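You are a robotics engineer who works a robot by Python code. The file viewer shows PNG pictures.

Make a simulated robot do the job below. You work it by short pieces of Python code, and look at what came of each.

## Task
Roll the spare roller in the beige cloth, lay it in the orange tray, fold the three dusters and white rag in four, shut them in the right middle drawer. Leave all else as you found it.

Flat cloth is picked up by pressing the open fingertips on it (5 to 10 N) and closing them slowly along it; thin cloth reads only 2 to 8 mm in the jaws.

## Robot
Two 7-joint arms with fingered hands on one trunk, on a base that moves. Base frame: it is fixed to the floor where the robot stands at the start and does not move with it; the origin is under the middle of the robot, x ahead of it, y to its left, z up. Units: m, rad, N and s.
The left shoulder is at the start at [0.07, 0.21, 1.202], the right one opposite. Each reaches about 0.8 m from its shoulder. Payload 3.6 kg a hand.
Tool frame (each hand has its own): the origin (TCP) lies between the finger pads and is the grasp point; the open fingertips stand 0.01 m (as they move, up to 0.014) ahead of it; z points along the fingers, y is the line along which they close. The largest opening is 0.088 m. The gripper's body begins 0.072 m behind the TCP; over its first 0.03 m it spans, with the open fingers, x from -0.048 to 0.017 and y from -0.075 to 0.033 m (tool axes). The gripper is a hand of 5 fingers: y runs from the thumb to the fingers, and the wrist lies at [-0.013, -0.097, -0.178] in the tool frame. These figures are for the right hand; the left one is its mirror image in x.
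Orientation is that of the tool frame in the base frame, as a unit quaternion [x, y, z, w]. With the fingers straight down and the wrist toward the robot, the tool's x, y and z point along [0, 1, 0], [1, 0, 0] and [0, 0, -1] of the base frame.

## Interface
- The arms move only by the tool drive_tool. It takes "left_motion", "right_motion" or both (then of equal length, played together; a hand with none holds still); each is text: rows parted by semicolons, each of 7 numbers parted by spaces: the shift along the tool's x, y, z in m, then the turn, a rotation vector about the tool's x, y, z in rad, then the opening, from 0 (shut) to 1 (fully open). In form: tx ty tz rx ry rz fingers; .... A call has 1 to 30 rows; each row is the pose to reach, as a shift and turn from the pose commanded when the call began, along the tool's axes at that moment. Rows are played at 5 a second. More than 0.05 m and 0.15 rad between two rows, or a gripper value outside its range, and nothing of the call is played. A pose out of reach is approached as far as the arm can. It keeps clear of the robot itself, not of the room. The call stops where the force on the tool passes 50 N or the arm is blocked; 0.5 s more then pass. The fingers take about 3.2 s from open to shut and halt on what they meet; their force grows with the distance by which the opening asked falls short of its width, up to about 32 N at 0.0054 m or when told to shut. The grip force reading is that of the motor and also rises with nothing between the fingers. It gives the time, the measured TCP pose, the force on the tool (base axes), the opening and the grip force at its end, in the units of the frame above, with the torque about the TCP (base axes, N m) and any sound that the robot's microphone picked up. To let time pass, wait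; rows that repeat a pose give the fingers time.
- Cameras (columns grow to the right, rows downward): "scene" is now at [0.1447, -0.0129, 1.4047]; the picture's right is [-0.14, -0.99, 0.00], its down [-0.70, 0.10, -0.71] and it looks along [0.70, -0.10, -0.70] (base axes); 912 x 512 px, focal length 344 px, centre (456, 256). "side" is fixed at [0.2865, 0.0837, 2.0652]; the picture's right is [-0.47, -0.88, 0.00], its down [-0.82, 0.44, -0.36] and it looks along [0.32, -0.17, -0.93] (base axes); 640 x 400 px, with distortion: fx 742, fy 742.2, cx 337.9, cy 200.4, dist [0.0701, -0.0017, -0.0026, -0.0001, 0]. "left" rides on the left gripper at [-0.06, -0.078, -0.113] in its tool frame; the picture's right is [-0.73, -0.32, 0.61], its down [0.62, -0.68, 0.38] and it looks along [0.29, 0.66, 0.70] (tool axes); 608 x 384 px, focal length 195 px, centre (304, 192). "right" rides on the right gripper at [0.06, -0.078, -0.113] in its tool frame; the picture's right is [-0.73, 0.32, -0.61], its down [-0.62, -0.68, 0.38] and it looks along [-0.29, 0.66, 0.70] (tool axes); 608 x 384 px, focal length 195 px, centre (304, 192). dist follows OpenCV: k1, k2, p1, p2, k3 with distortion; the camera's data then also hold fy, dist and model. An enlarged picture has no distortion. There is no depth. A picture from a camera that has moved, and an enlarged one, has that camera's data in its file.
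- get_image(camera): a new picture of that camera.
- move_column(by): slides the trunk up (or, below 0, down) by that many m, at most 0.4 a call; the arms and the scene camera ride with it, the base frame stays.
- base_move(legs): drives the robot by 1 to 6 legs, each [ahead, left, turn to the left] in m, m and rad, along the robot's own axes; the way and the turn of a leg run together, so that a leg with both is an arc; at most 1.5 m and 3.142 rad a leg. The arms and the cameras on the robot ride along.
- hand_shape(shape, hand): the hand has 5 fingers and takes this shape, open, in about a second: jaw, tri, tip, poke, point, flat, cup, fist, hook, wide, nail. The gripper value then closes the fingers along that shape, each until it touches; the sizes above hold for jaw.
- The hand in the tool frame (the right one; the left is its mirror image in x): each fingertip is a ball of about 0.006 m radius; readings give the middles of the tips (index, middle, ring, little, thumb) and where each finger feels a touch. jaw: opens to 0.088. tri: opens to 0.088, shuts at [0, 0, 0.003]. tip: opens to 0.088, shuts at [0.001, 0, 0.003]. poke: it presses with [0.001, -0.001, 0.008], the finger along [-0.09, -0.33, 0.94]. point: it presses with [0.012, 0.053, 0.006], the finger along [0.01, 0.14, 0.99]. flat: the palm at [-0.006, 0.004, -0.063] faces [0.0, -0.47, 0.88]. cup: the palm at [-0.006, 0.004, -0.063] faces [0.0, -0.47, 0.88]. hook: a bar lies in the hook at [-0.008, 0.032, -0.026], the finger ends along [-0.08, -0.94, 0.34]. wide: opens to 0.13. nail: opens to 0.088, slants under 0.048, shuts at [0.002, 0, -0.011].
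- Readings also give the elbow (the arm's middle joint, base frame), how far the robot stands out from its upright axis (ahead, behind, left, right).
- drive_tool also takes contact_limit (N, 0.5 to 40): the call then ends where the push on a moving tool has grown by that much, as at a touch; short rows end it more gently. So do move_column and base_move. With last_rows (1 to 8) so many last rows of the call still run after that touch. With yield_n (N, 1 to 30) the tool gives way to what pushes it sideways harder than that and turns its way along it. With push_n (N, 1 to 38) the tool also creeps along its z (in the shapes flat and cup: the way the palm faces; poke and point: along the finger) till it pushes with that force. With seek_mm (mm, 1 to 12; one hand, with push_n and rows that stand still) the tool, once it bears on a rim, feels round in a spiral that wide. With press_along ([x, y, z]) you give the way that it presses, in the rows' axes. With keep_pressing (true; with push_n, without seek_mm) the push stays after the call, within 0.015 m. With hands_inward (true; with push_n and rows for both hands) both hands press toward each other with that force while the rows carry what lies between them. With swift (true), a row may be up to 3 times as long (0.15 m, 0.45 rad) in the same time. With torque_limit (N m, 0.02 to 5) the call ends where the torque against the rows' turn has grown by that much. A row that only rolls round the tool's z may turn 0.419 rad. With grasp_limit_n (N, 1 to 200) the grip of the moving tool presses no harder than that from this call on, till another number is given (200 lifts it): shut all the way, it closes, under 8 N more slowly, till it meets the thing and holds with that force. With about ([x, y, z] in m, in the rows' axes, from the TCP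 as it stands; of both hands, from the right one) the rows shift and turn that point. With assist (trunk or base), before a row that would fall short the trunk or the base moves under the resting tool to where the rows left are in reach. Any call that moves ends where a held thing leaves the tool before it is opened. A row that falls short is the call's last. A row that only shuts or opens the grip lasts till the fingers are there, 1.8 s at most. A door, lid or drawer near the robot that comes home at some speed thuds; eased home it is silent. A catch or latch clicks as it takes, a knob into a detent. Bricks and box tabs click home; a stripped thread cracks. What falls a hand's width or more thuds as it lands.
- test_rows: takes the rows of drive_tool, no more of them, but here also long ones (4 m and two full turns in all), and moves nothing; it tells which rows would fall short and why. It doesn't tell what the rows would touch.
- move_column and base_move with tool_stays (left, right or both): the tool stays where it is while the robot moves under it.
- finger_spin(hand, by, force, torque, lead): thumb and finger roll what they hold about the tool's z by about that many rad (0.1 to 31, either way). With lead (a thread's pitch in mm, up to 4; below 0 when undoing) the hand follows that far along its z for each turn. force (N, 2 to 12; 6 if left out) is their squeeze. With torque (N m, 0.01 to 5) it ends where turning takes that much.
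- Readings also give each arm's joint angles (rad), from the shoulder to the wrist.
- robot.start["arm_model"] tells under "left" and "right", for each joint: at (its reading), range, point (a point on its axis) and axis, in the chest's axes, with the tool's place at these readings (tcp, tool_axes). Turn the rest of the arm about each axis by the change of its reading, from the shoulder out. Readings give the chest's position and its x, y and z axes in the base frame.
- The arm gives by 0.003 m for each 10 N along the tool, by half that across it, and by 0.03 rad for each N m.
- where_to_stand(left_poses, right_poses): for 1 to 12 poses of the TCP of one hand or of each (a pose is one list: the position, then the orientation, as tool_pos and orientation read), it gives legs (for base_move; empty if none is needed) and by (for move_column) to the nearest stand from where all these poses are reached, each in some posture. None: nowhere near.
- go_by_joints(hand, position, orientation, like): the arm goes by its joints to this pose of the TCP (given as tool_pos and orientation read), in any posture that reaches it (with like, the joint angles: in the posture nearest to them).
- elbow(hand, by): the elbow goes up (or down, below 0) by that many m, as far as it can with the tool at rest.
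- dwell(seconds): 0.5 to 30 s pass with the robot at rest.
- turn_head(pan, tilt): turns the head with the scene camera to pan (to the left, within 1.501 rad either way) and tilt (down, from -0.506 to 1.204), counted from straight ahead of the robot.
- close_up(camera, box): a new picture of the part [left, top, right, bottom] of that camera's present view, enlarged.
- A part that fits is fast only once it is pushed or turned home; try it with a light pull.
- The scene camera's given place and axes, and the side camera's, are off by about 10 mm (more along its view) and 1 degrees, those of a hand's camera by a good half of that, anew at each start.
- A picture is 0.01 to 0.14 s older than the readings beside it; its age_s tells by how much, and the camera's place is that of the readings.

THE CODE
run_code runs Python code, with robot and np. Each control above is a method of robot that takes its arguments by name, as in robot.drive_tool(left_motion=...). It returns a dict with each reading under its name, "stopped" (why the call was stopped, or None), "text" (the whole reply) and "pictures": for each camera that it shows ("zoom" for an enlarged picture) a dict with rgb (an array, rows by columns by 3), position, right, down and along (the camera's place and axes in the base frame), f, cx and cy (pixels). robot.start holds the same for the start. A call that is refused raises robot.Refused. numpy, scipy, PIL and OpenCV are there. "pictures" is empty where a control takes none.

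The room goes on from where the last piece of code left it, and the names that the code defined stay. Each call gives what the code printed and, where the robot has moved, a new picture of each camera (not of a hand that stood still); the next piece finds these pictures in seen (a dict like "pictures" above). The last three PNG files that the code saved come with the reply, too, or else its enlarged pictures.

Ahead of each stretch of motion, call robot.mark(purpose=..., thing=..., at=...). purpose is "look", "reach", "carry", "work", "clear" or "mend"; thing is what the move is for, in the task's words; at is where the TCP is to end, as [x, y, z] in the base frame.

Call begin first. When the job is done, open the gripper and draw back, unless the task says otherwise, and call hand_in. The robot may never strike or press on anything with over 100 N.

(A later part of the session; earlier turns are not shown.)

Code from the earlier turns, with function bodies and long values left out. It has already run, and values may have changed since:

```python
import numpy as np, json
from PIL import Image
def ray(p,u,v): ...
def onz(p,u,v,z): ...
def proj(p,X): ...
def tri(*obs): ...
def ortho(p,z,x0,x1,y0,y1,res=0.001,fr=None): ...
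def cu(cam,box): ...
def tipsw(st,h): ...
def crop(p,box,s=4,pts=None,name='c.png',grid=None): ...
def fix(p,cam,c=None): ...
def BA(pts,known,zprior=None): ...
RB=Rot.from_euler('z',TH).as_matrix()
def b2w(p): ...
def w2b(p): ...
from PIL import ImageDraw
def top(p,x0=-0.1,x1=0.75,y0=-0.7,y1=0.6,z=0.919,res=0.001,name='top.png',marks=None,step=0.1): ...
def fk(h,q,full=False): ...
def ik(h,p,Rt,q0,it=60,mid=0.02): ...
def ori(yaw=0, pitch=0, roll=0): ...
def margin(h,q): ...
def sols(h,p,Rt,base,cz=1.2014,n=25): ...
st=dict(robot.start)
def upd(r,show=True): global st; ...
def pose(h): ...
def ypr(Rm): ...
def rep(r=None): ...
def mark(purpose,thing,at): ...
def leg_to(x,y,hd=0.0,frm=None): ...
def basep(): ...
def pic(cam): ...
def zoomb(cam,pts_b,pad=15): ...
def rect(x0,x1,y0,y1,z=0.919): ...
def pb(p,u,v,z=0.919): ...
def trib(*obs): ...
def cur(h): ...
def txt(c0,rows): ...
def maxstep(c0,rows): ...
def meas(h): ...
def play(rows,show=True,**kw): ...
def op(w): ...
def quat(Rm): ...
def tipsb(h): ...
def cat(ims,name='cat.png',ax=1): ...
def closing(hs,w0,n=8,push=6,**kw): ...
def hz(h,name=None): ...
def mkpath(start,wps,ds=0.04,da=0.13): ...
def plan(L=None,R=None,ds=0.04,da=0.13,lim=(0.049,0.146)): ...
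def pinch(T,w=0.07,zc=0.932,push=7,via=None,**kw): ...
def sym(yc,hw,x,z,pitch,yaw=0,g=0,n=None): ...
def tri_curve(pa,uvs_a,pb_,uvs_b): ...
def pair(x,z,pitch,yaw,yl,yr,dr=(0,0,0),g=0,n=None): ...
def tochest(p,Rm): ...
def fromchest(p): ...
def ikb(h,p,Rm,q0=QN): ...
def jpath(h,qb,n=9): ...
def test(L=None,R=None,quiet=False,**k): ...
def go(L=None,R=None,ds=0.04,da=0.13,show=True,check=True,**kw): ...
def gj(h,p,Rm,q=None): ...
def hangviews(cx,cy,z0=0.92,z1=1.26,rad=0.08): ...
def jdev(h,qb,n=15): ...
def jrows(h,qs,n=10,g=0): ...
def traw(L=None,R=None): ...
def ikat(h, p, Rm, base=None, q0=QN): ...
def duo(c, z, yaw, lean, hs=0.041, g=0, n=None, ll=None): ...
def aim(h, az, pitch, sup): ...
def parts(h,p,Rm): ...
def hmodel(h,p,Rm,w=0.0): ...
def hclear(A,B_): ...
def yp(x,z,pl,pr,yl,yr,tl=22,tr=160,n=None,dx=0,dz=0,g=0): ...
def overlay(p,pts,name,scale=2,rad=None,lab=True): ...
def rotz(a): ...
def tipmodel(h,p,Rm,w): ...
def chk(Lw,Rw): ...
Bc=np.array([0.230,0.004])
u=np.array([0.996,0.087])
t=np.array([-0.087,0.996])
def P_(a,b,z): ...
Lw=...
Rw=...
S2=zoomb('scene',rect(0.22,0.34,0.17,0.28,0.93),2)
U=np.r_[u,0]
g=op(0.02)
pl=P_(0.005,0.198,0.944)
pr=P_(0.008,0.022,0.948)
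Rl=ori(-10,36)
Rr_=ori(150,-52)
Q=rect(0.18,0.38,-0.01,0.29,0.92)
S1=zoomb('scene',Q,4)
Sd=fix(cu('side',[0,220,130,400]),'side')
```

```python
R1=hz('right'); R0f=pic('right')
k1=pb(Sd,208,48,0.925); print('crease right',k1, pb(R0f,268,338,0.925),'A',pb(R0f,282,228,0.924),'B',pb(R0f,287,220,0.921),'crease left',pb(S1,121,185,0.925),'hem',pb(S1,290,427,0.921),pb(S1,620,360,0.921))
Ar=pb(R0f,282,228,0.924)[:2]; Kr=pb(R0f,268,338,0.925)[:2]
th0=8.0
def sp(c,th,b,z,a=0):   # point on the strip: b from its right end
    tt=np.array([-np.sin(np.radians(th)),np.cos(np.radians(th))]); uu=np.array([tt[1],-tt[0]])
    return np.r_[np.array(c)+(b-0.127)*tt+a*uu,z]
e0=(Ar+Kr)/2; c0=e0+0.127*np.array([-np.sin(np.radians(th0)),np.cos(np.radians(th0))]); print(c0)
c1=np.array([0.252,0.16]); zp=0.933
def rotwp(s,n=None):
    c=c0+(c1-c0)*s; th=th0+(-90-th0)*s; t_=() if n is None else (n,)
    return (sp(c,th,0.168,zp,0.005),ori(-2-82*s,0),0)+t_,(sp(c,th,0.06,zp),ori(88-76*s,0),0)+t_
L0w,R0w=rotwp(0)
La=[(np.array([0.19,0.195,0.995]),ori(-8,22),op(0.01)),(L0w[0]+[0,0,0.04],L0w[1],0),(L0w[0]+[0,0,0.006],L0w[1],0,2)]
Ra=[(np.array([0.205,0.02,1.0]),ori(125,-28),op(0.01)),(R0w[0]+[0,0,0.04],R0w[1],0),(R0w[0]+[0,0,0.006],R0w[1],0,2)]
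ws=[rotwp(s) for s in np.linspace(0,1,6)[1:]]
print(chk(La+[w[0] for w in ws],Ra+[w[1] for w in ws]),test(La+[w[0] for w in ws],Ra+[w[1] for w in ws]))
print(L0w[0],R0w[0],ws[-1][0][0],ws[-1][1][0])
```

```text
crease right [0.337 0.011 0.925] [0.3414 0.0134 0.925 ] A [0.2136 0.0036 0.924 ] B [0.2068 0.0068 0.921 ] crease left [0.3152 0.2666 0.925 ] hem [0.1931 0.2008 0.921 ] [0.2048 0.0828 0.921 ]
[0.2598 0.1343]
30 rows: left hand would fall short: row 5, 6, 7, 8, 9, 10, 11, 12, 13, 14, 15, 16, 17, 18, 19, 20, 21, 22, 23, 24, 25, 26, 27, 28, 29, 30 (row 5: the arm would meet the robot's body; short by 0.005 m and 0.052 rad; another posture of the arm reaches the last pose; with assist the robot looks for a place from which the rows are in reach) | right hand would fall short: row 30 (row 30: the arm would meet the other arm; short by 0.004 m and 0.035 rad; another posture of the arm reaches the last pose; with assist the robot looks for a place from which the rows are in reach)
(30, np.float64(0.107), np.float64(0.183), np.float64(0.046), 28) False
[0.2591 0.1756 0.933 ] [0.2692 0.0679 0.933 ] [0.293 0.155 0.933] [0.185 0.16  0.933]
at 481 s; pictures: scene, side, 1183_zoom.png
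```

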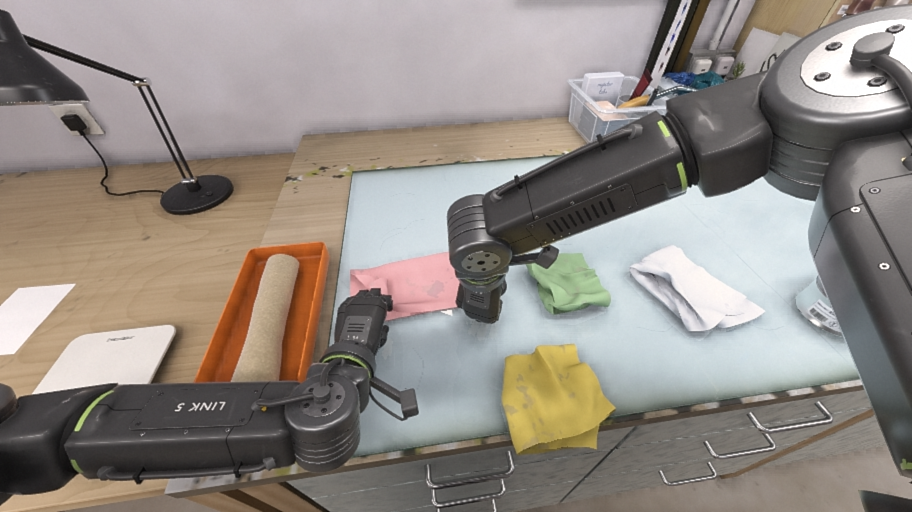

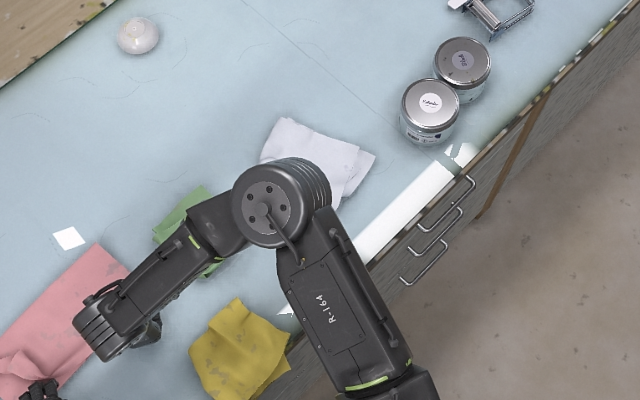

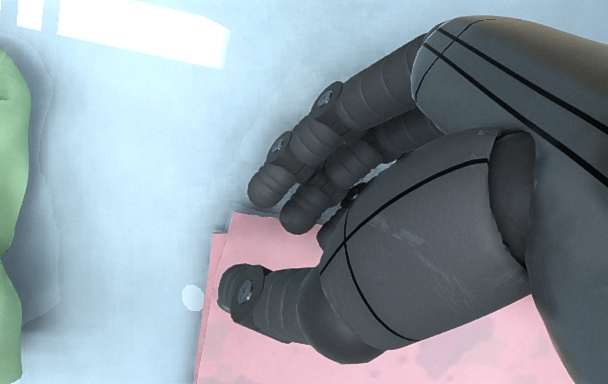

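```python
print(w2b(st['left_elbow']).round(3),w2b(st['right_elbow']).round(3))
def mk(yl0,yl1,yr0,yr1,first):
    def rotwp(s,n=None):
        c=c0+(c1-c0)*s; th=th0+(-90-th0)*s; t_=() if n is None else (n,)
        return (sp(c,th,0.168,zp,0.005),ori(yl0+(yl1-yl0)*s,0),0)+t_,(sp(c,th,0.06,zp),ori(yr0+(yr1-yr0)*s,0),0)+t_
    L0w,R0w=rotwp(0)
    La=[first,(L0w[0]+[0,0,0.04],L0w[1],0),(L0w[0]+[0,0,0.006],L0w[1],0,2)]
    Ra=[(np.array([0.205,0.02,1.0]),ori(125,-28),op(0.01)),(R0w[0]+[0,0,0.04],R0w[1],0),(R0w[0]+[0,0,0.006],R0w[1],0,2)]
    ws=[rotwp(s) for s in np.linspace(0,1,6)[1:]]
    return La,Ra,[w[0] for w in ws],[w[1] for w in ws]
for a in [(-15,-90,92,22,(np.array([0.205,0.2,0.995]),ori(-18,28),op(0.01))),(-22,-92,92,22,(np.array([0.205,0.2,0.995]),ori(-24,26),op(0.01))),(-10,-90,92,22,(np.array([0.23,0.2,1.0]),ori(-16,28),op(0.01)))]:
    La,Ra,Lb,Rb=mk(*a); print(a[:4],chk(La+Lb,Ra+Rb),test(La+Lb,Ra+Rb))
```

```text
[-0.013  0.53   1.094] [ 0.046 -0.168  1.297]
29 rows: every row is in reach
(-15, -90, 92, 22) (29, np.float64(0.107), np.float64(0.183), np.float64(0.038), 26) True
25 rows: every row is in reach
(-22, -92, 92, 22) (25, np.float64(0.107), np.float64(0.183), np.float64(0.037), 20) True
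29 rows: every row is in reach
(-10, -90, 92, 22) (29, np.float64(0.107), np.float64(0.183), np.float64(0.039), 26) True
at 481 s; pictures: scene, side
```

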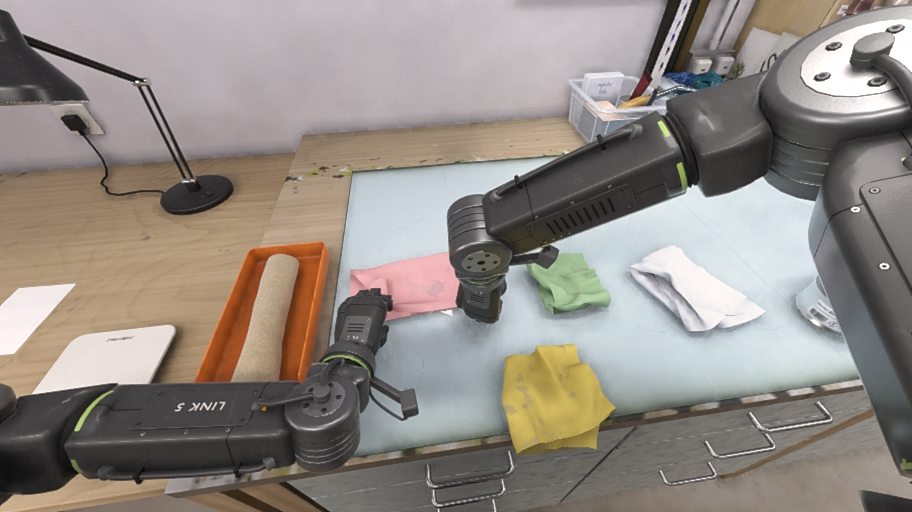

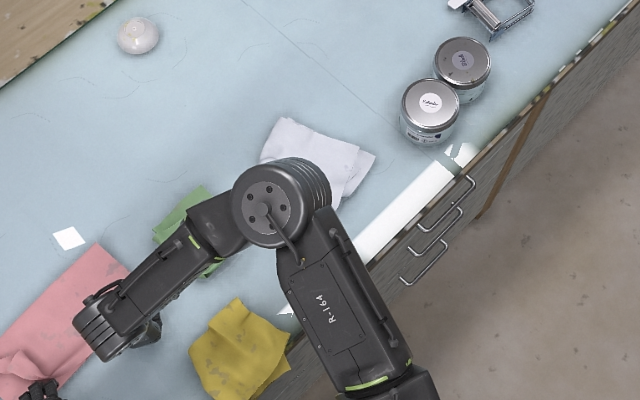

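```python
def mk(yl0,yl1,yr0,yr1,first,bl=0.150,br=0.050):
    def rotwp(s,n=None):
        c=c0+(c1-c0)*s; th=th0+(-90-th0)*s; t_=() if n is None else (n,)
        return (sp(c,th,bl,zp,0.005),ori(yl0+(yl1-yl0)*s,0),0)+t_,(sp(c,th,br,zp),ori(yr0+(yr1-yr0)*s,0),0)+t_
    L0w,R0w=rotwp(0)
    La=[first,(L0w[0]+[0,0,0.04],L0w[1],0),(L0w[0]+[0,0,0.003],L0w[1],0,3)]
    Ra=[(np.array([0.205,0.02,1.0]),ori(125,-28),op(0.01)),(R0w[0]+[0,0,0.04],R0w[1],0),(R0w[0]+[0,0,0.003],R0w[1],0,3)]
    ws=[rotwp(s) for s in np.linspace(0,1,6)[1:]]
    return La,Ra,[w[0] for w in ws],[w[1] for w in ws]
La,Ra,Lb,Rb=mk(-15,-92,94,20,(np.array([0.205,0.195,0.995]),ori(-18,28),op(0.01)))
print(chk(La+Lb,Ra+Rb)); assert test(La+Lb,Ra+Rb)
mark('reach','pink duster',Ra[-1][0])
r=go(La,Ra,show=False)
mark('work','pink duster',Rb[-1][0])
rows=plan(Lb,Rb); s0={'left':(np.r_[La[-1][0][:2],zp],La[-1][1],0),'right':(np.r_[Ra[-1][0][:2],zp],Ra[-1][1],0)}
rows={h:[s0[h]]*3+rows[h] for h in rows}
r=play(rows,push_n=3,keep_pressing=True)
Q=rect(0.1,0.4,0.05,0.27,0.92)
S1=zoomb('scene',Q,4); Image.fromarray(S1['rgb']).save('a.png')
```

```text
(30, np.float64(0.099), np.float64(0.182), np.float64(0.03), 27)
30 rows: every row is in reach
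t=489.7 stop=None base=[-0.299  0.13  -0.002] cz=1.198
  L p=[0.2757 0.1554 0.9306] ypr=[-92.2   0.1   0.1] w=0.0000 g=14.0 F=[-0.3  1.   3.9] q=[1.34, 0.39, -1.46, 1.14, 1.9, -1.11, -1.0]
  R p=[0.1746 0.1601 0.9306] ypr=[19.9 -0.1  0.1] w=0.0000 g=13.7 F=[ 0.1 -0.9  2.1] q=[1.77, 0.29, -2.07, 1.95, 0.84, -1.01, 1.64]
  | left_still pressing with: 3 | right_still pressing with: 3 | left joints allow a turn about the tool's z of: [0.349, -2.967] | right joints allow a turn about the tool's z of: [1.745, -0.698]
at 490 s; pictures: scene, right, left, side, a.png
```

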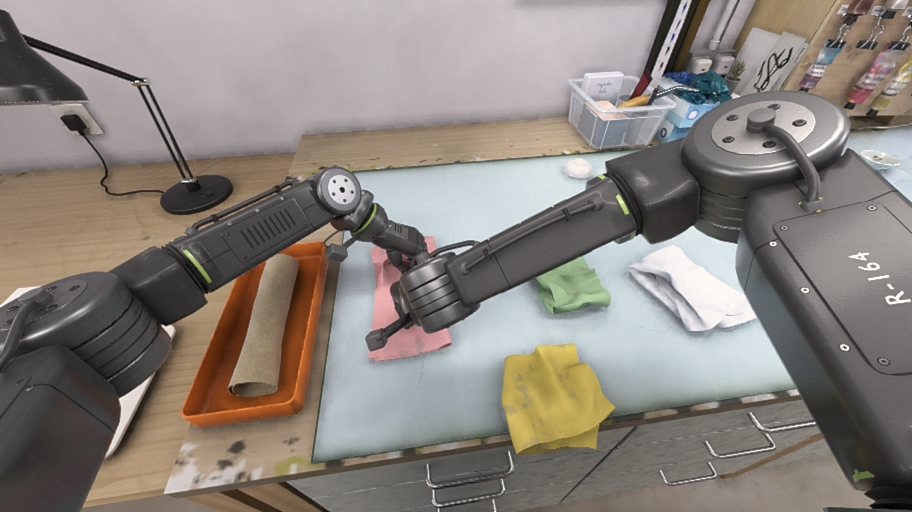

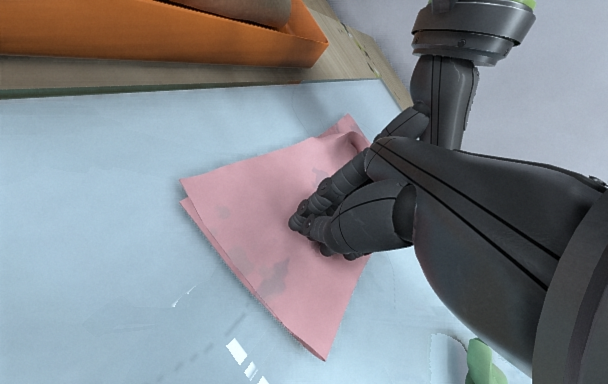

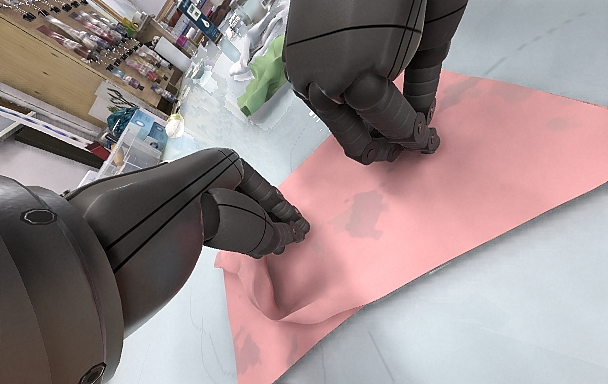

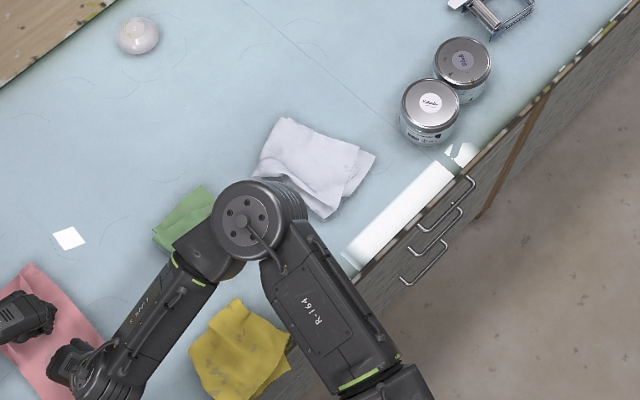

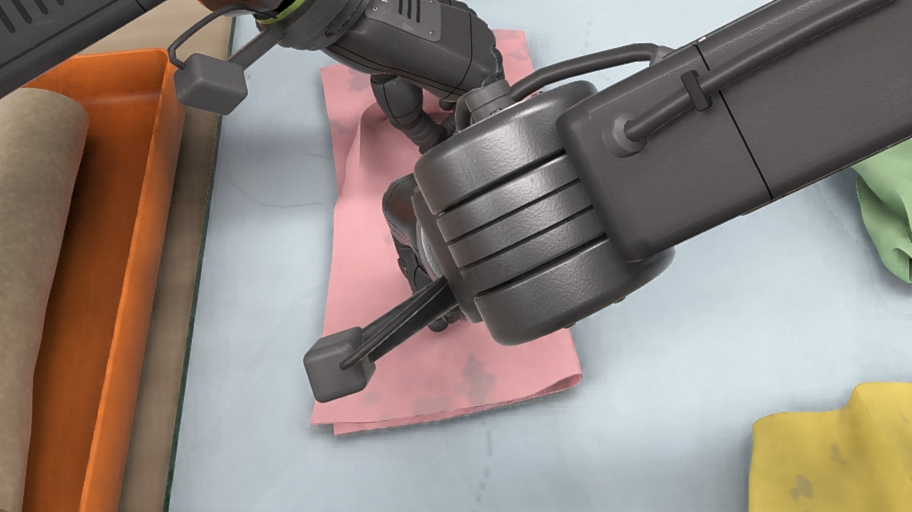

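```python
R1=pic('right')
print(pb(S1,310,424,0.924),pb(S1,333,435,0.921),pb(S1,581,380,0.925), pb(R1,180,180,0.924),pb(R1,180,202,0.921),pb(R1,325,361,0.925))
xe=np.mean([pb(R1,180,180,0.924)[0],pb(R1,325,361,0.925)[0]]); dx=-0.034-xe; print(xe,dx)
b=basep(); mark('carry','pink duster',pose('right')[0]+[dx,0,0])
r=robot.base_move(legs=[leg_to(b[0]+dx,b[1])]); upd(r)
Q=rect(-0.06,0.22,0.05,0.27,0.92)
S1=zoomb('scene',Q,4); Image.fromarray(S1['rgb']).save('a.png')
```

```text
[0.1282 0.2277 0.924 ] [0.1228 0.2176 0.921 ] [0.1321 0.1007 0.925 ] [0.1296 0.2284 0.924 ] [0.124  0.2182 0.921 ] [0.1344 0.0952 0.925 ]
0.13202097114743438 -0.1660209711474344
t=493.9 stop=None base=[-0.465  0.13  -0.001] cz=1.198
  L p=[0.1091 0.1568 0.9311] ypr=[-92.1   0.    0.2] w=0.0000 g=14.0 F=[ 0.8 -0.2  1.2] q=[1.34, 0.39, -1.46, 1.14, 1.9, -1.11, -1.0]
  R p=[0.0085 0.1614 0.9305] ypr=[20. -0.  0.] w=0.0000 g=14.2 F=[-0.4 -0.3  2.1] q=[1.76, 0.29, -2.07, 1.95, 0.84, -1.01, 1.64]
at 494 s; pictures: scene, right, left, side, a.png
```

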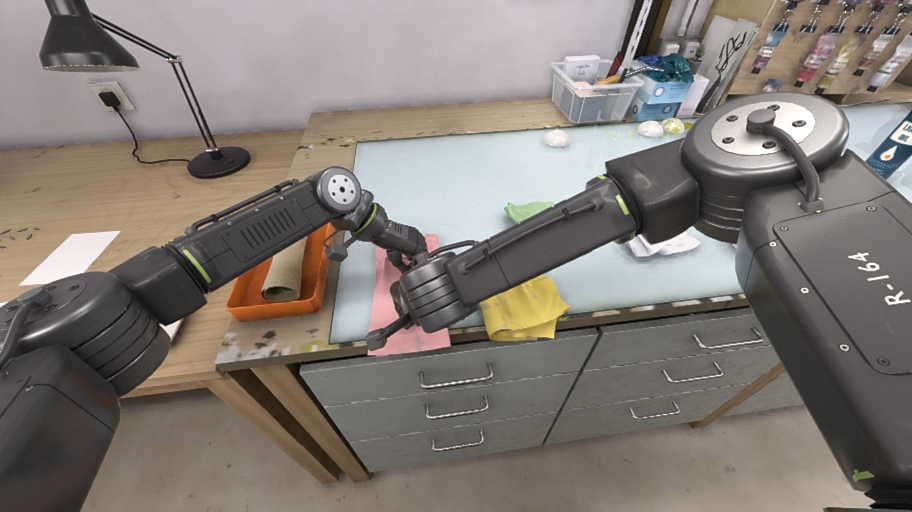

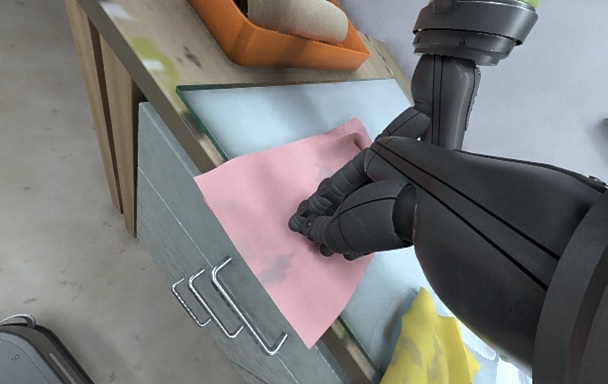

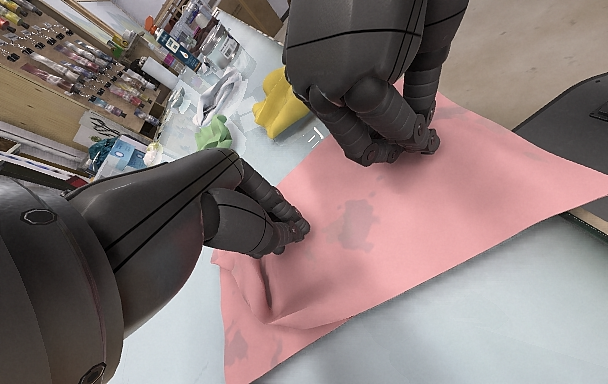

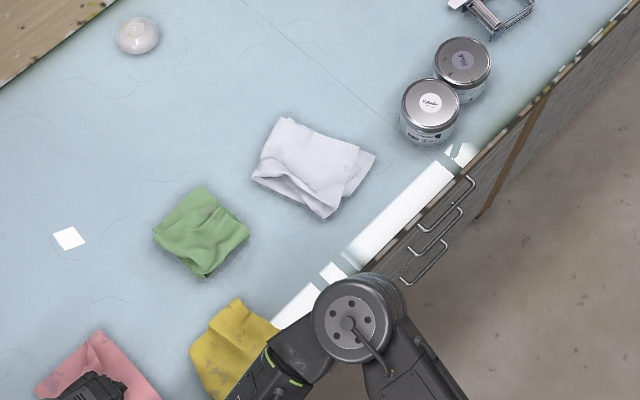

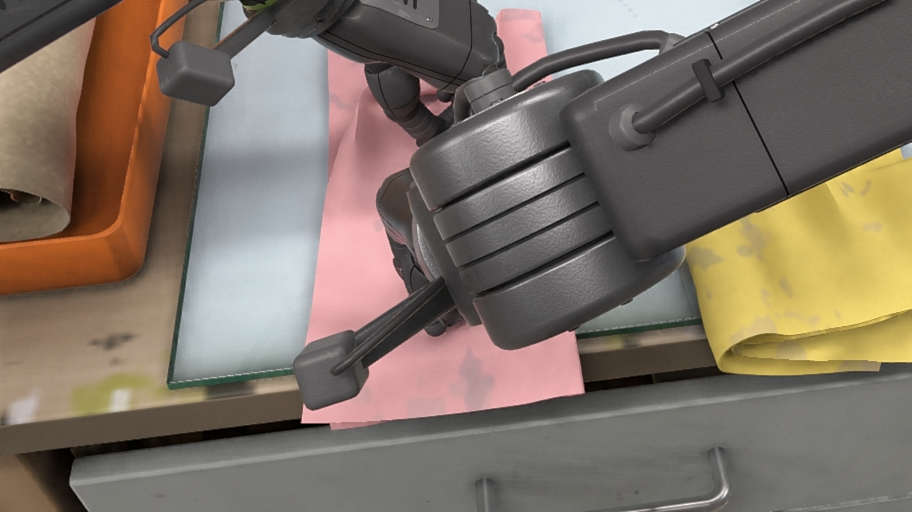

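```python
R1=fix(cu('right',[160,130,360,370]),'right'); Image.fromarray(R1['rgb']).resize((1216,768)).save('b.png')
R0f=pic('right')
print(trib((S1,302,423),(R0f,194,178)),trib((S1,585,393),(R0f,308,349)))
print(tri_curve(S1,[(400,420),(470,412),(530,402)],R0f,[(194,178),(230,240),(270,295),(308,349)]).round(3))
```

```text
(array([-0.0247,  0.2313,  0.9108]), [0.0005, 0.0005]) (array([-0.0312,  0.1024,  0.9148]), [0.0004, 0.0004])
[[-0.027  0.187  0.907  0.   ]
 [-0.027  0.156  0.905  0.   ]
 [-0.029  0.128  0.911  0.   ]]
at 497 s; pictures: b.png
```

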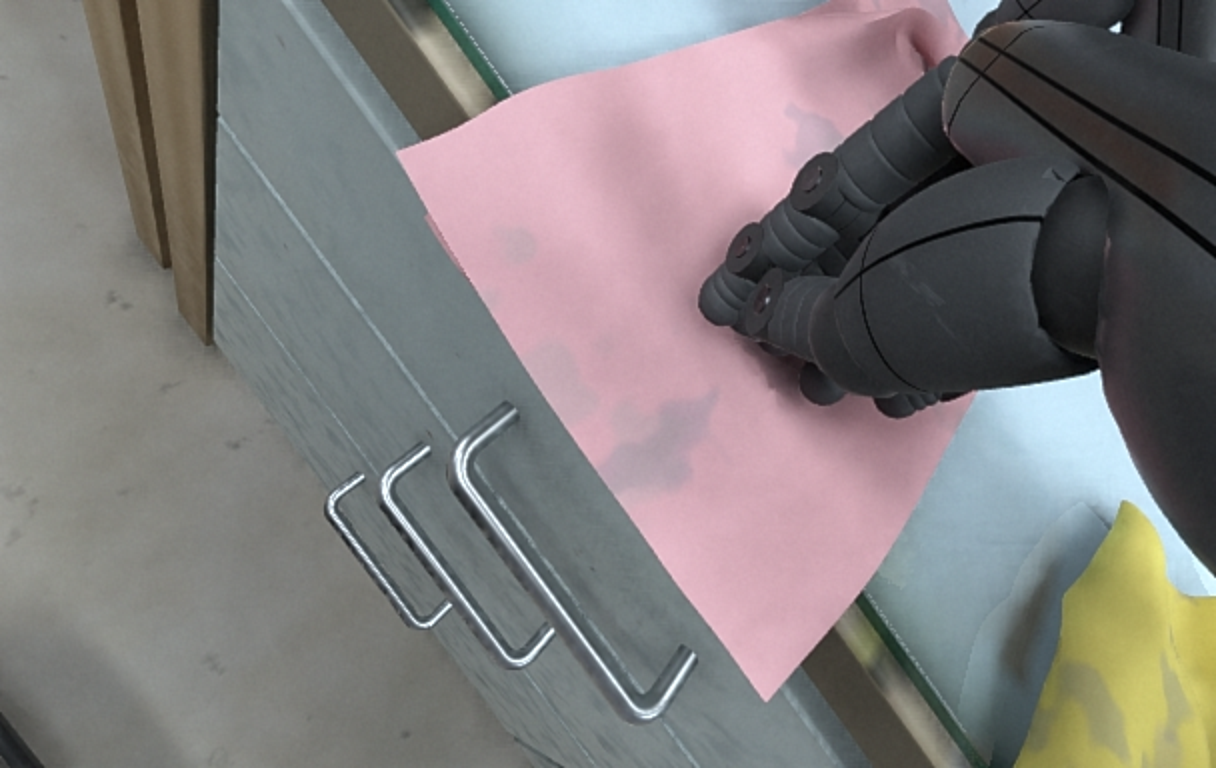

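```python
def thumbat(h,th,Rm,w):  # TCP for the thumb tip centre at th
    return np.array(th,float)-Rm@np.array([0,-w/2-0.0065,0.002])
def under(h,y,az,pitch,w=0.05,zlow=0.887,xt=-0.0215):
    Rm=ori(az,pitch); dy=np.tan(np.radians(az))
    yt=y-0.005*np.sin(np.radians(az))
    return [(thumbat(h,(xt-0.035,yt-0.02*dy,zlow+0.012),Rm,w),Rm,op(w)),(thumbat(h,(xt,yt,zlow),Rm,w),Rm,op(w),2),(thumbat(h,(xt,yt,0.926),Rm,w),Rm,op(w),2)]
for az,pt in ((25,50),(32,50),(40,50),(32,42),(40,42)):
    Lw=[(np.array([0.10,0.17,0.975]),ori(-88,2),op(0.01)),(np.array([0.02,0.225,0.985]),ori(-55,22),op(0.04))]+under('left',0.203,-az,pt)
    Rw=[(np.array([0.0,0.152,0.97]),ori(22,5),op(0.01)),(np.array([-0.03,0.11,0.965]),ori(az,28),op(0.04))]+under('right',0.12,az,pt)
    print(az,pt,chk(Lw,Rw),test(Lw,Rw))
```

```text
19 rows: every row is in reach
25 50 (19, np.float64(0.071), np.float64(0.127), np.float64(0.033), 0) True
18 rows: every row is in reach
32 50 (18, np.float64(0.068), np.float64(0.127), np.float64(0.033), 0) True
17 rows: every row is in reach
40 50 (17, np.float64(0.065), np.float64(0.127), np.float64(0.033), 0) True
17 rows: every row is in reach
32 42 (17, np.float64(0.065), np.float64(0.127), np.float64(0.033), 0) True
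16 rows: every row is in reach
40 42 (16, np.float64(0.061), np.float64(0.127), np.float64(0.03), 13) True
at 499 s; pictures: scene, side
```

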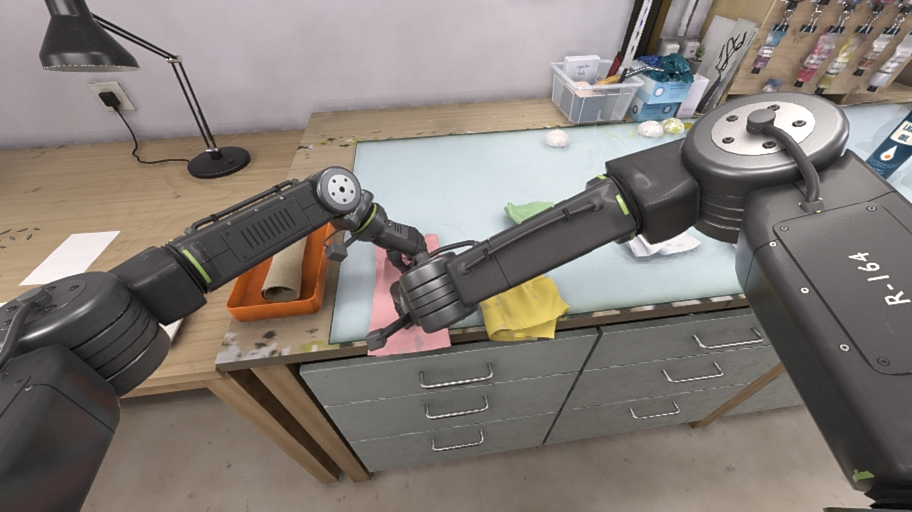

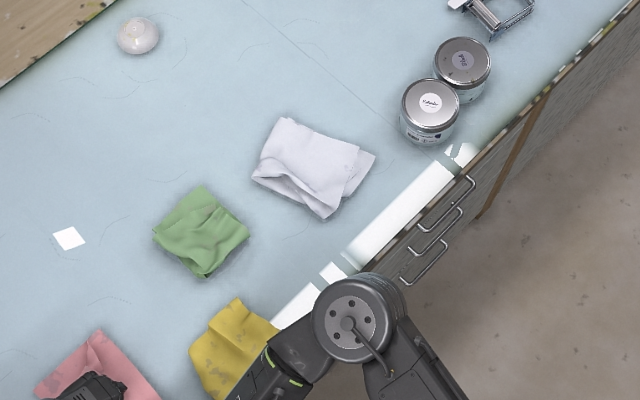

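```python
print([pb(S1,*q,0.914).round(4) for q in [(5,427),(150,409),(290,392),(620,351)]],[pb(R1,a/2,b/2,0.914).round(4) for a,b in [(382,0),(470,115),(838,625),(910,720)]], pb(S1,168,387,0.92))
az,pt=25,50
Lw=[(np.array([0.104,0.158,0.931]),ori(-92,0),0,1),(np.array([0.095,0.17,0.975]),ori(-88,2),op(0.01)),(np.array([0.02,0.225,0.985]),ori(-55,22),op(0.04))]+under('left',0.203,-az,pt)[:2]
Rw=[(np.array([0.0035,0.161,0.931]),ori(20,0),0,1),(np.array([-0.003,0.152,0.97]),ori(22,5),op(0.01)),(np.array([-0.03,0.11,0.965]),ori(az,28),op(0.04))]+under('right',0.12,az,pt)[:2]
mark('reach','pink duster',Rw[-1][0])
r=go(Lw[:-1],Rw[:-1])
hl,hr=hz('left'),hz('right'); cat([hl,hr],'a.png')
S1=zoomb('scene',Q,4); Image.fromarray(S1['rgb']).save('b.png')
```

```text
[array([-0.0098,  0.3625,  0.914 ]), array([-0.0099,  0.299 ,  0.914 ]), array([-0.0103,  0.2363,  0.914 ]), array([-0.0107,  0.0831,  0.914 ])] [array([-0.0091,  0.2623,  0.914 ]), array([-0.0081,  0.2327,  0.914 ]), array([-0.0081,  0.094 ,  0.914 ]), array([-0.0074,  0.0657,  0.914 ])] [-0.0034  0.2902  0.92  ]
t=503.4 stop=None base=[-0.467  0.13  -0.001] cz=1.197
  L p=[-0.0396  0.2062  0.9243] ypr=[-24.7  50.   -0. ] w=0.0490 g=0.0 F=[-2.2 -0.  -0.1] q=[-0.02, 0.78, -0.79, 2.3, -0.85, -0.6, 1.34]
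  R p=[-0.0392  0.1161  0.9238] ypr=[24.8 49.9  0.3] w=0.0487 g=0.0 F=[-0.7  1.1  2.4] q=[1.15, 0.65, -2.09, 2.24, -0.8, -1.38, 1.9]
  | left joints allow a turn about the tool's z of: [1.92, -1.571] | right joints allow a turn about the tool's z of: [1.396, -1.92]
at 503 s; pictures: scene, right, left, side, a.png, b.png
```

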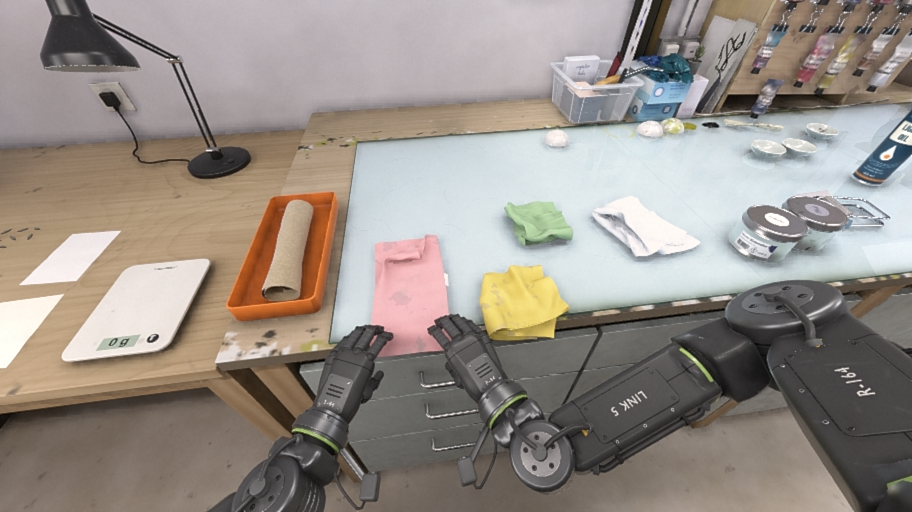

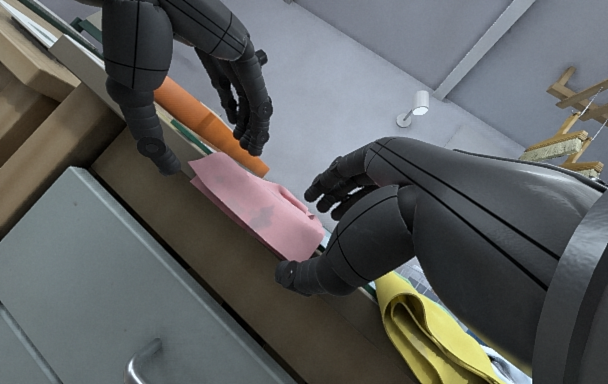

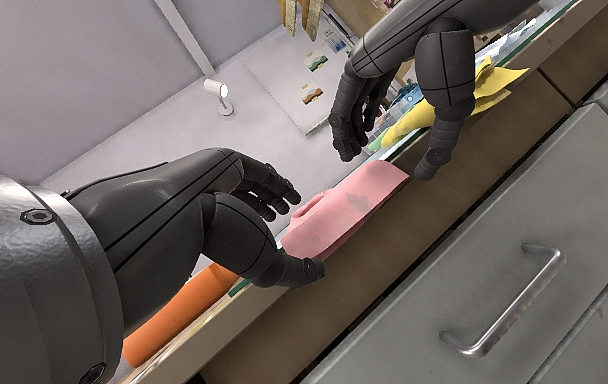

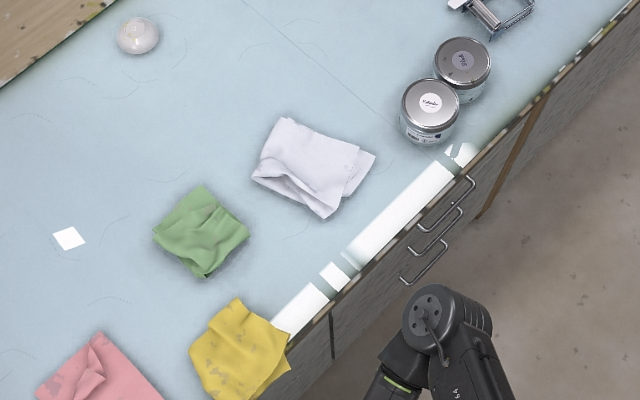

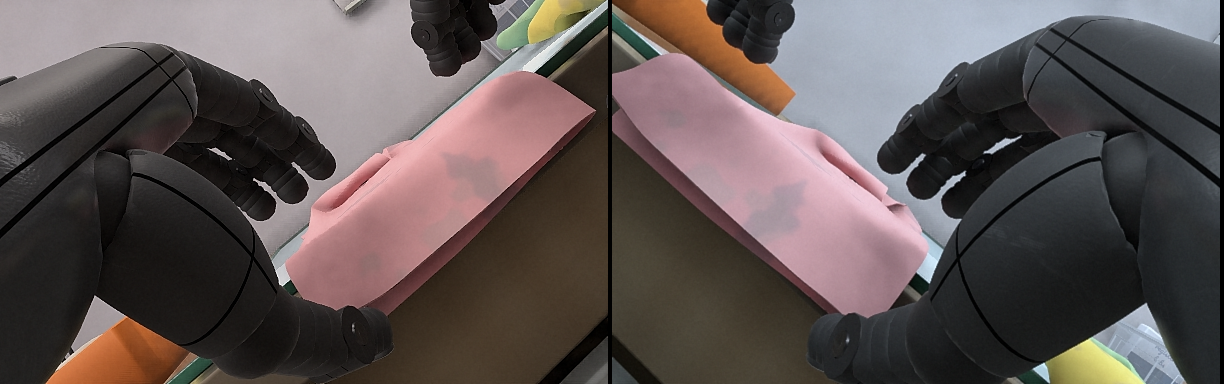

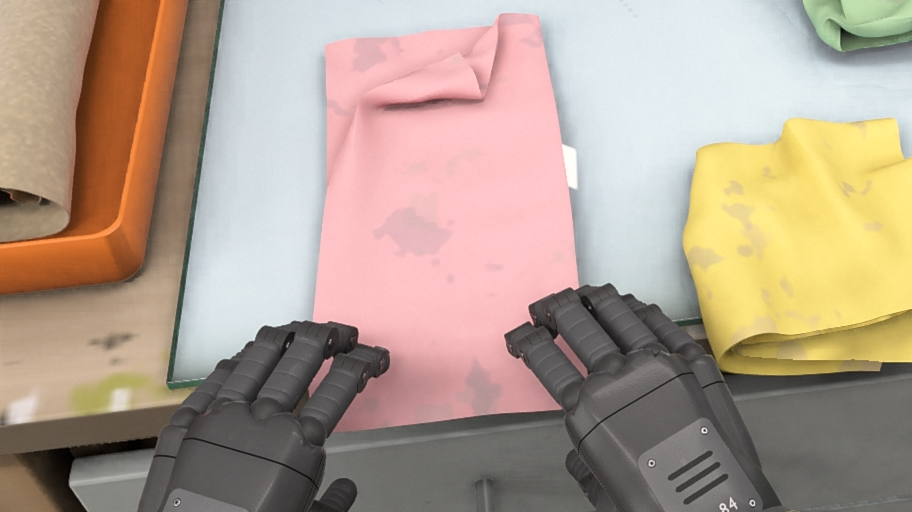

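```python
Lf=fix(cu('left',[280,150,430,290]),'left'); Rf=fix(cu('right',[175,140,335,280]),'right'); cat([Lf,Rf],'a.png')
low=[(612-612,128),(660-612,175),(720-612,228),(780-612,277),(815-612,308)]
print(tri_curve(hl,[(400,300),(440,268),(480,229),(520,187),(560,148)],hr,low).round(4))
up=[(0,108),(60,155),(130,222),(200,282),(245,313)]
print(tri_curve(hl,[(400,283),(440,248),(480,213),(520,175),(560,139)],hr,up).round(4))
print(tipsb('left')[4].round(4),tipsb('right')[4].round(4))
```

```text
[[-0.0296  0.2011  0.8932  0.    ]
 [-0.0193  0.1825  0.8895  0.    ]
 [-0.0416  0.1677  0.8963  0.    ]
 [-0.0721  0.1604  0.9056  0.    ]
 [-0.0839  0.1514  0.9092  0.    ]]
[[ 0.0646  0.1927  0.875   0.    ]
 [ 0.0434  0.1676  0.8799  0.    ]
 [ 0.0379  0.1421  0.8812  0.0002]
 [-0.016   0.1357  0.895   0.0004]
 [-0.0569  0.1357  0.9052  0.0008]]
[-0.0569  0.2137  0.8995] [-0.0569  0.1086  0.8982]
at 503 s; pictures: a.png
```

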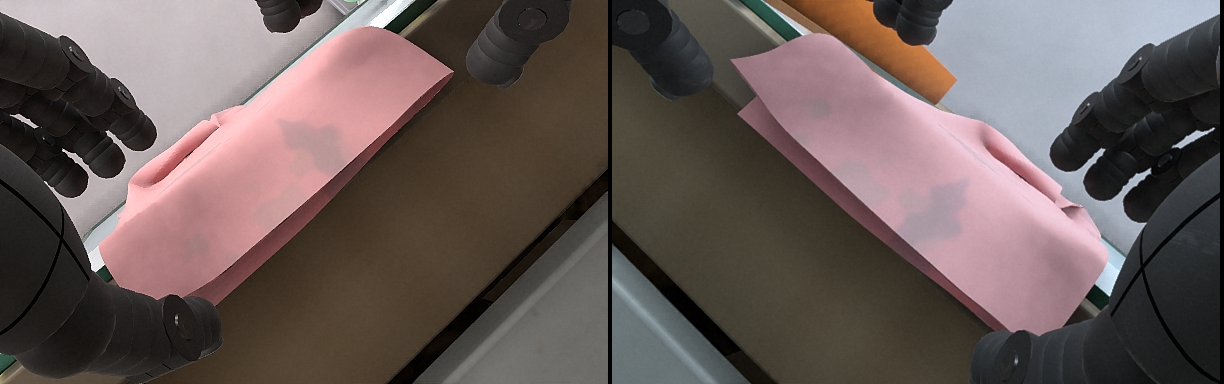

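```python
line=[(300,436),(340,432),(420,424),(480,416),(560,410),(600,406)]
print(tri_curve(Lf,[(222,302),(280,250),(350,188),(410,126),(452,76)],S1,line).round(4))
print(tri_curve(Lf,[(215,280),(280,224),(350,168),(410,110),(452,72)],S1,line).round(4))
print(tri_curve(Rf,[(126,114),(200,185),(300,270),(375,328)],S1,line).round(4))
print(tri_curve(Rf,[(118,60),(160,115),(260,215),(360,305)],S1,line).round(4))
```

```text
[[-0.0201  0.2053  0.8891  0.0001]
 [-0.021   0.1813  0.8894  0.0001]
 [-0.0209  0.1514  0.8893  0.0001]
 [-0.0241  0.1237  0.892   0.0001]
 [-0.0274  0.1037  0.8959  0.0001]]
[[-0.0245  0.2028  0.8965  0.0001]
 [-0.0251  0.1769  0.8964  0.0001]
 [-0.0242  0.1483  0.8948  0.0001]
 [-0.0268  0.1216  0.8964  0.0001]
 [-0.028   0.1031  0.8969  0.    ]]
[[-0.0204  0.2191  0.8903  0.0001]
 [-0.0212  0.1848  0.8896  0.0001]
 [-0.0221  0.1442  0.8909  0.    ]
 [-0.0257  0.1166  0.8939  0.0001]]
[[-0.0271  0.2284  0.9028  0.    ]
 [-0.0253  0.2073  0.8983  0.    ]
 [-0.0246  0.1632  0.8957  0.0001]
 [-0.0264  0.1242  0.896   0.0002]]
at 503 s; pictures: none, as the robot has not moved
```

```python
def onx(p,u_,v_,x):
    o=w2b(p['position']); d=RB.T@(np.array(p['along'])+(u_-p['cx'])/p['f']*np.array(p['right'])+(v_-p['cy'])/p['f']*np.array(p['down']))
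    return o+d*(x-o[0])/d[0]
Z=fix(cu('right',[90,60,250,220]),'right'); a=np.clip((Z['rgb']/255.)**0.55*255,0,255).astype(np.uint8)
im=Image.fromarray(a).resize((1216,768)); d=ImageDraw.Draw(im)
for z_ in (0.914,0.904,0.894,0.884,0.874):
    uv=proj(Z,b2w(np.array([[-0.009,y_,z_] for y_ in (0.2,0.45)])))*2; d.line([tuple(uv[0]),tuple(uv[1])],fill=(255,0,0)); d.text(tuple(uv[0]),str(z_),fill=(255,255,0))
im.save('a.png'); print(w2b(Z['position']))
```

```text
[-0.178   0.1142  0.9378]
at 503 s; pictures: a.png
```

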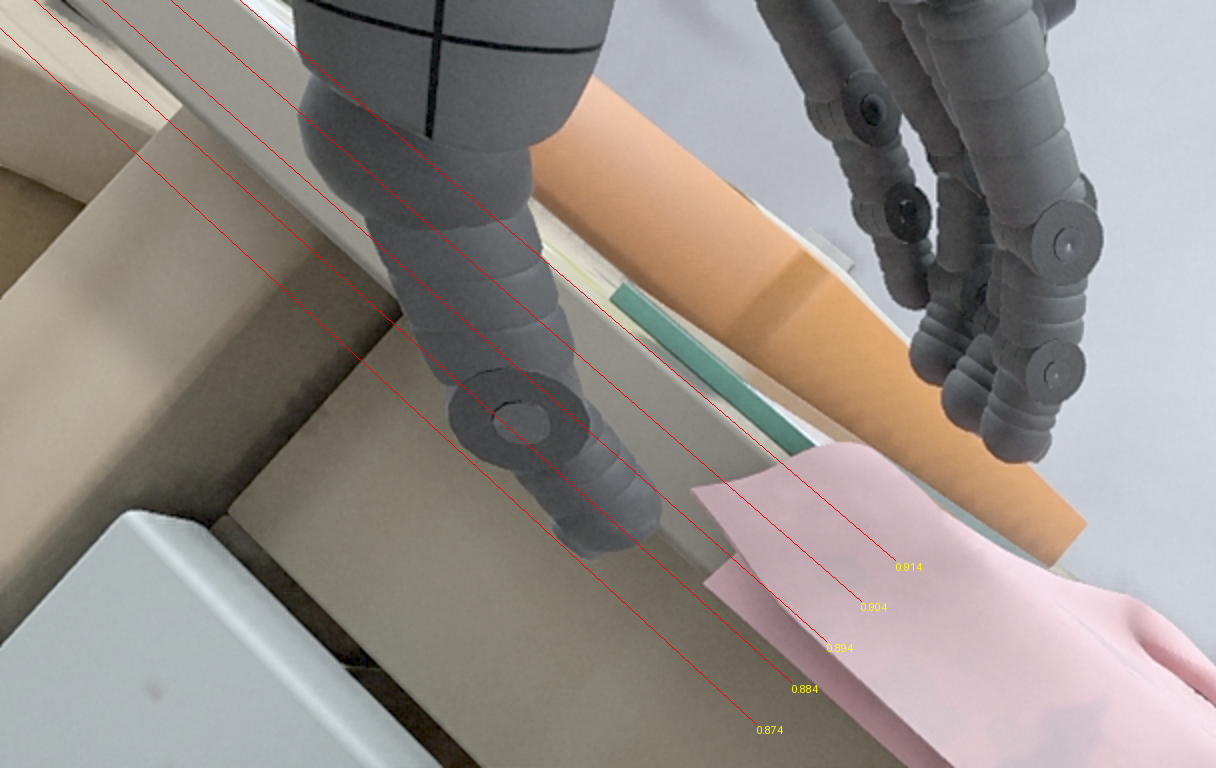

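```python
def scoop(h,y,az,pitch,w=0.056):
    Rm=ori(az,pitch); dy=np.tan(np.radians(az)); yt=y-0.005*np.sin(np.radians(az))
    T=[(-0.04,yt-0.02*dy,0.877,3),(-0.0115,yt,0.877,3),(-0.017,yt,0.8845,1),(-0.0215,yt,0.890,1),(-0.025,yt,0.898,1),(-0.0255,yt,0.909,1),(-0.0225,yt,0.926,2)]
    return [(thumbat(h,t_[:3],Rm,w),Rm,op(w),t_[3]) for t_ in T]
for az,pt in ((25,62),(30,62),(25,57)):
    Lw=scoop('left',0.203,-az,pt); Rw=scoop('right',0.12,az,pt)
    print(az,pt,chk(Lw,Rw),test(Lw,Rw))
print(w2b(st['left_elbow']).round(3),w2b(st['right_elbow']).round(3))
```

```text
12 rows: every row is in reach
25 62 (12, np.float64(0.075), np.float64(0.094), np.float64(0.042), 5) True
12 rows: every row is in reach
30 62 (12, np.float64(0.074), np.float64(0.097), np.float64(0.045), 5) True
12 rows: every row is in reach
25 57 (12, np.float64(0.073), np.float64(0.091), np.float64(0.041), 5) True
[-0.383  0.541  0.964] [-0.168 -0.245  1.078]
at 503 s; pictures: scene, side
```

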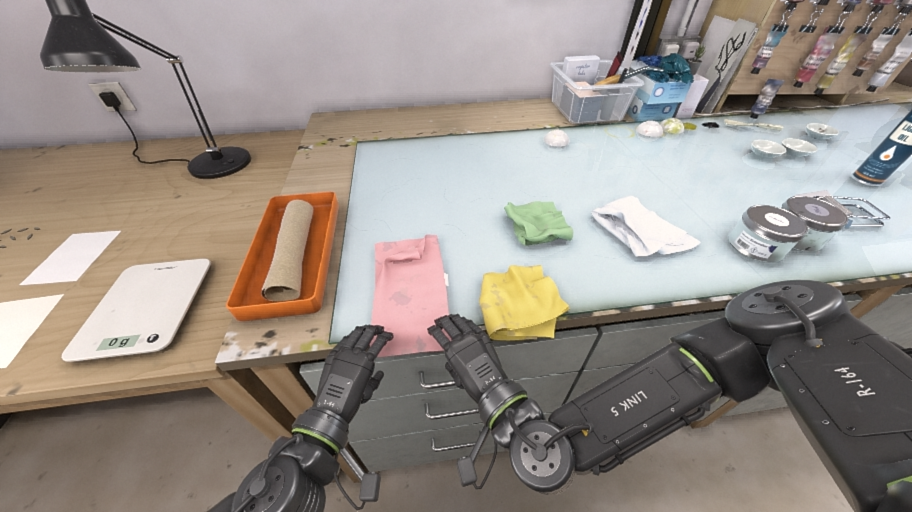

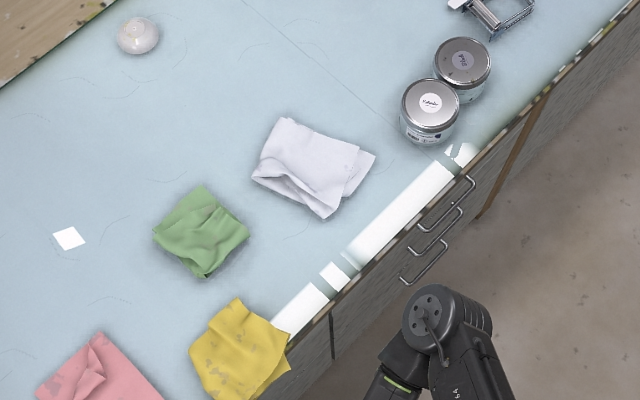

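```python
az,pt=25,62
Lw=scoop('left',0.203,-az,pt); Rw=scoop('right',0.12,az,pt)
mark('reach','pink duster',Rw[-1][0])
r=go(Lw[:2],Rw[:2])
Lf=fix(cu('left',[260,170,420,290]),'left'); Rf=fix(cu('right',[188,170,348,290]),'right'); cat([Lf,Rf],'a.png')
print(tipsb('left')[[0,4]].round(4),tipsb('right')[[0,4]].round(4))
```

```text
t=505.0 stop=None base=[-0.467  0.13  -0.001] cz=1.198
  L p=[0.0017 0.1989 0.9085] ypr=[-25.6  62.    0.4] w=0.0546 g=0.0 F=[-2.4  0.1  0. ] q=[-0.12, 0.51, -0.57, 2.02, -1.66, -0.27, 1.97]
  R p=[0.0014 0.1239 0.9093] ypr=[25.2 62.3 -0.2] w=0.0532 g=0.0 F=[-0.6  0.6  2.9] q=[0.88, 0.64, -1.85, 1.96, -1.15, -1.22, 2.0]
  | left joints allow a turn about the tool's z of: [4.189, -1.396] | right joints allow a turn about the tool's z of: [1.745, -2.269]
[[ 0.0155  0.1861  0.9367]
 [-0.0104  0.2045  0.8767]] [[ 0.0153  0.1371  0.9368]
 [-0.0112  0.1176  0.8777]]
at 505 s; pictures: scene, right, left, side, a.png
```

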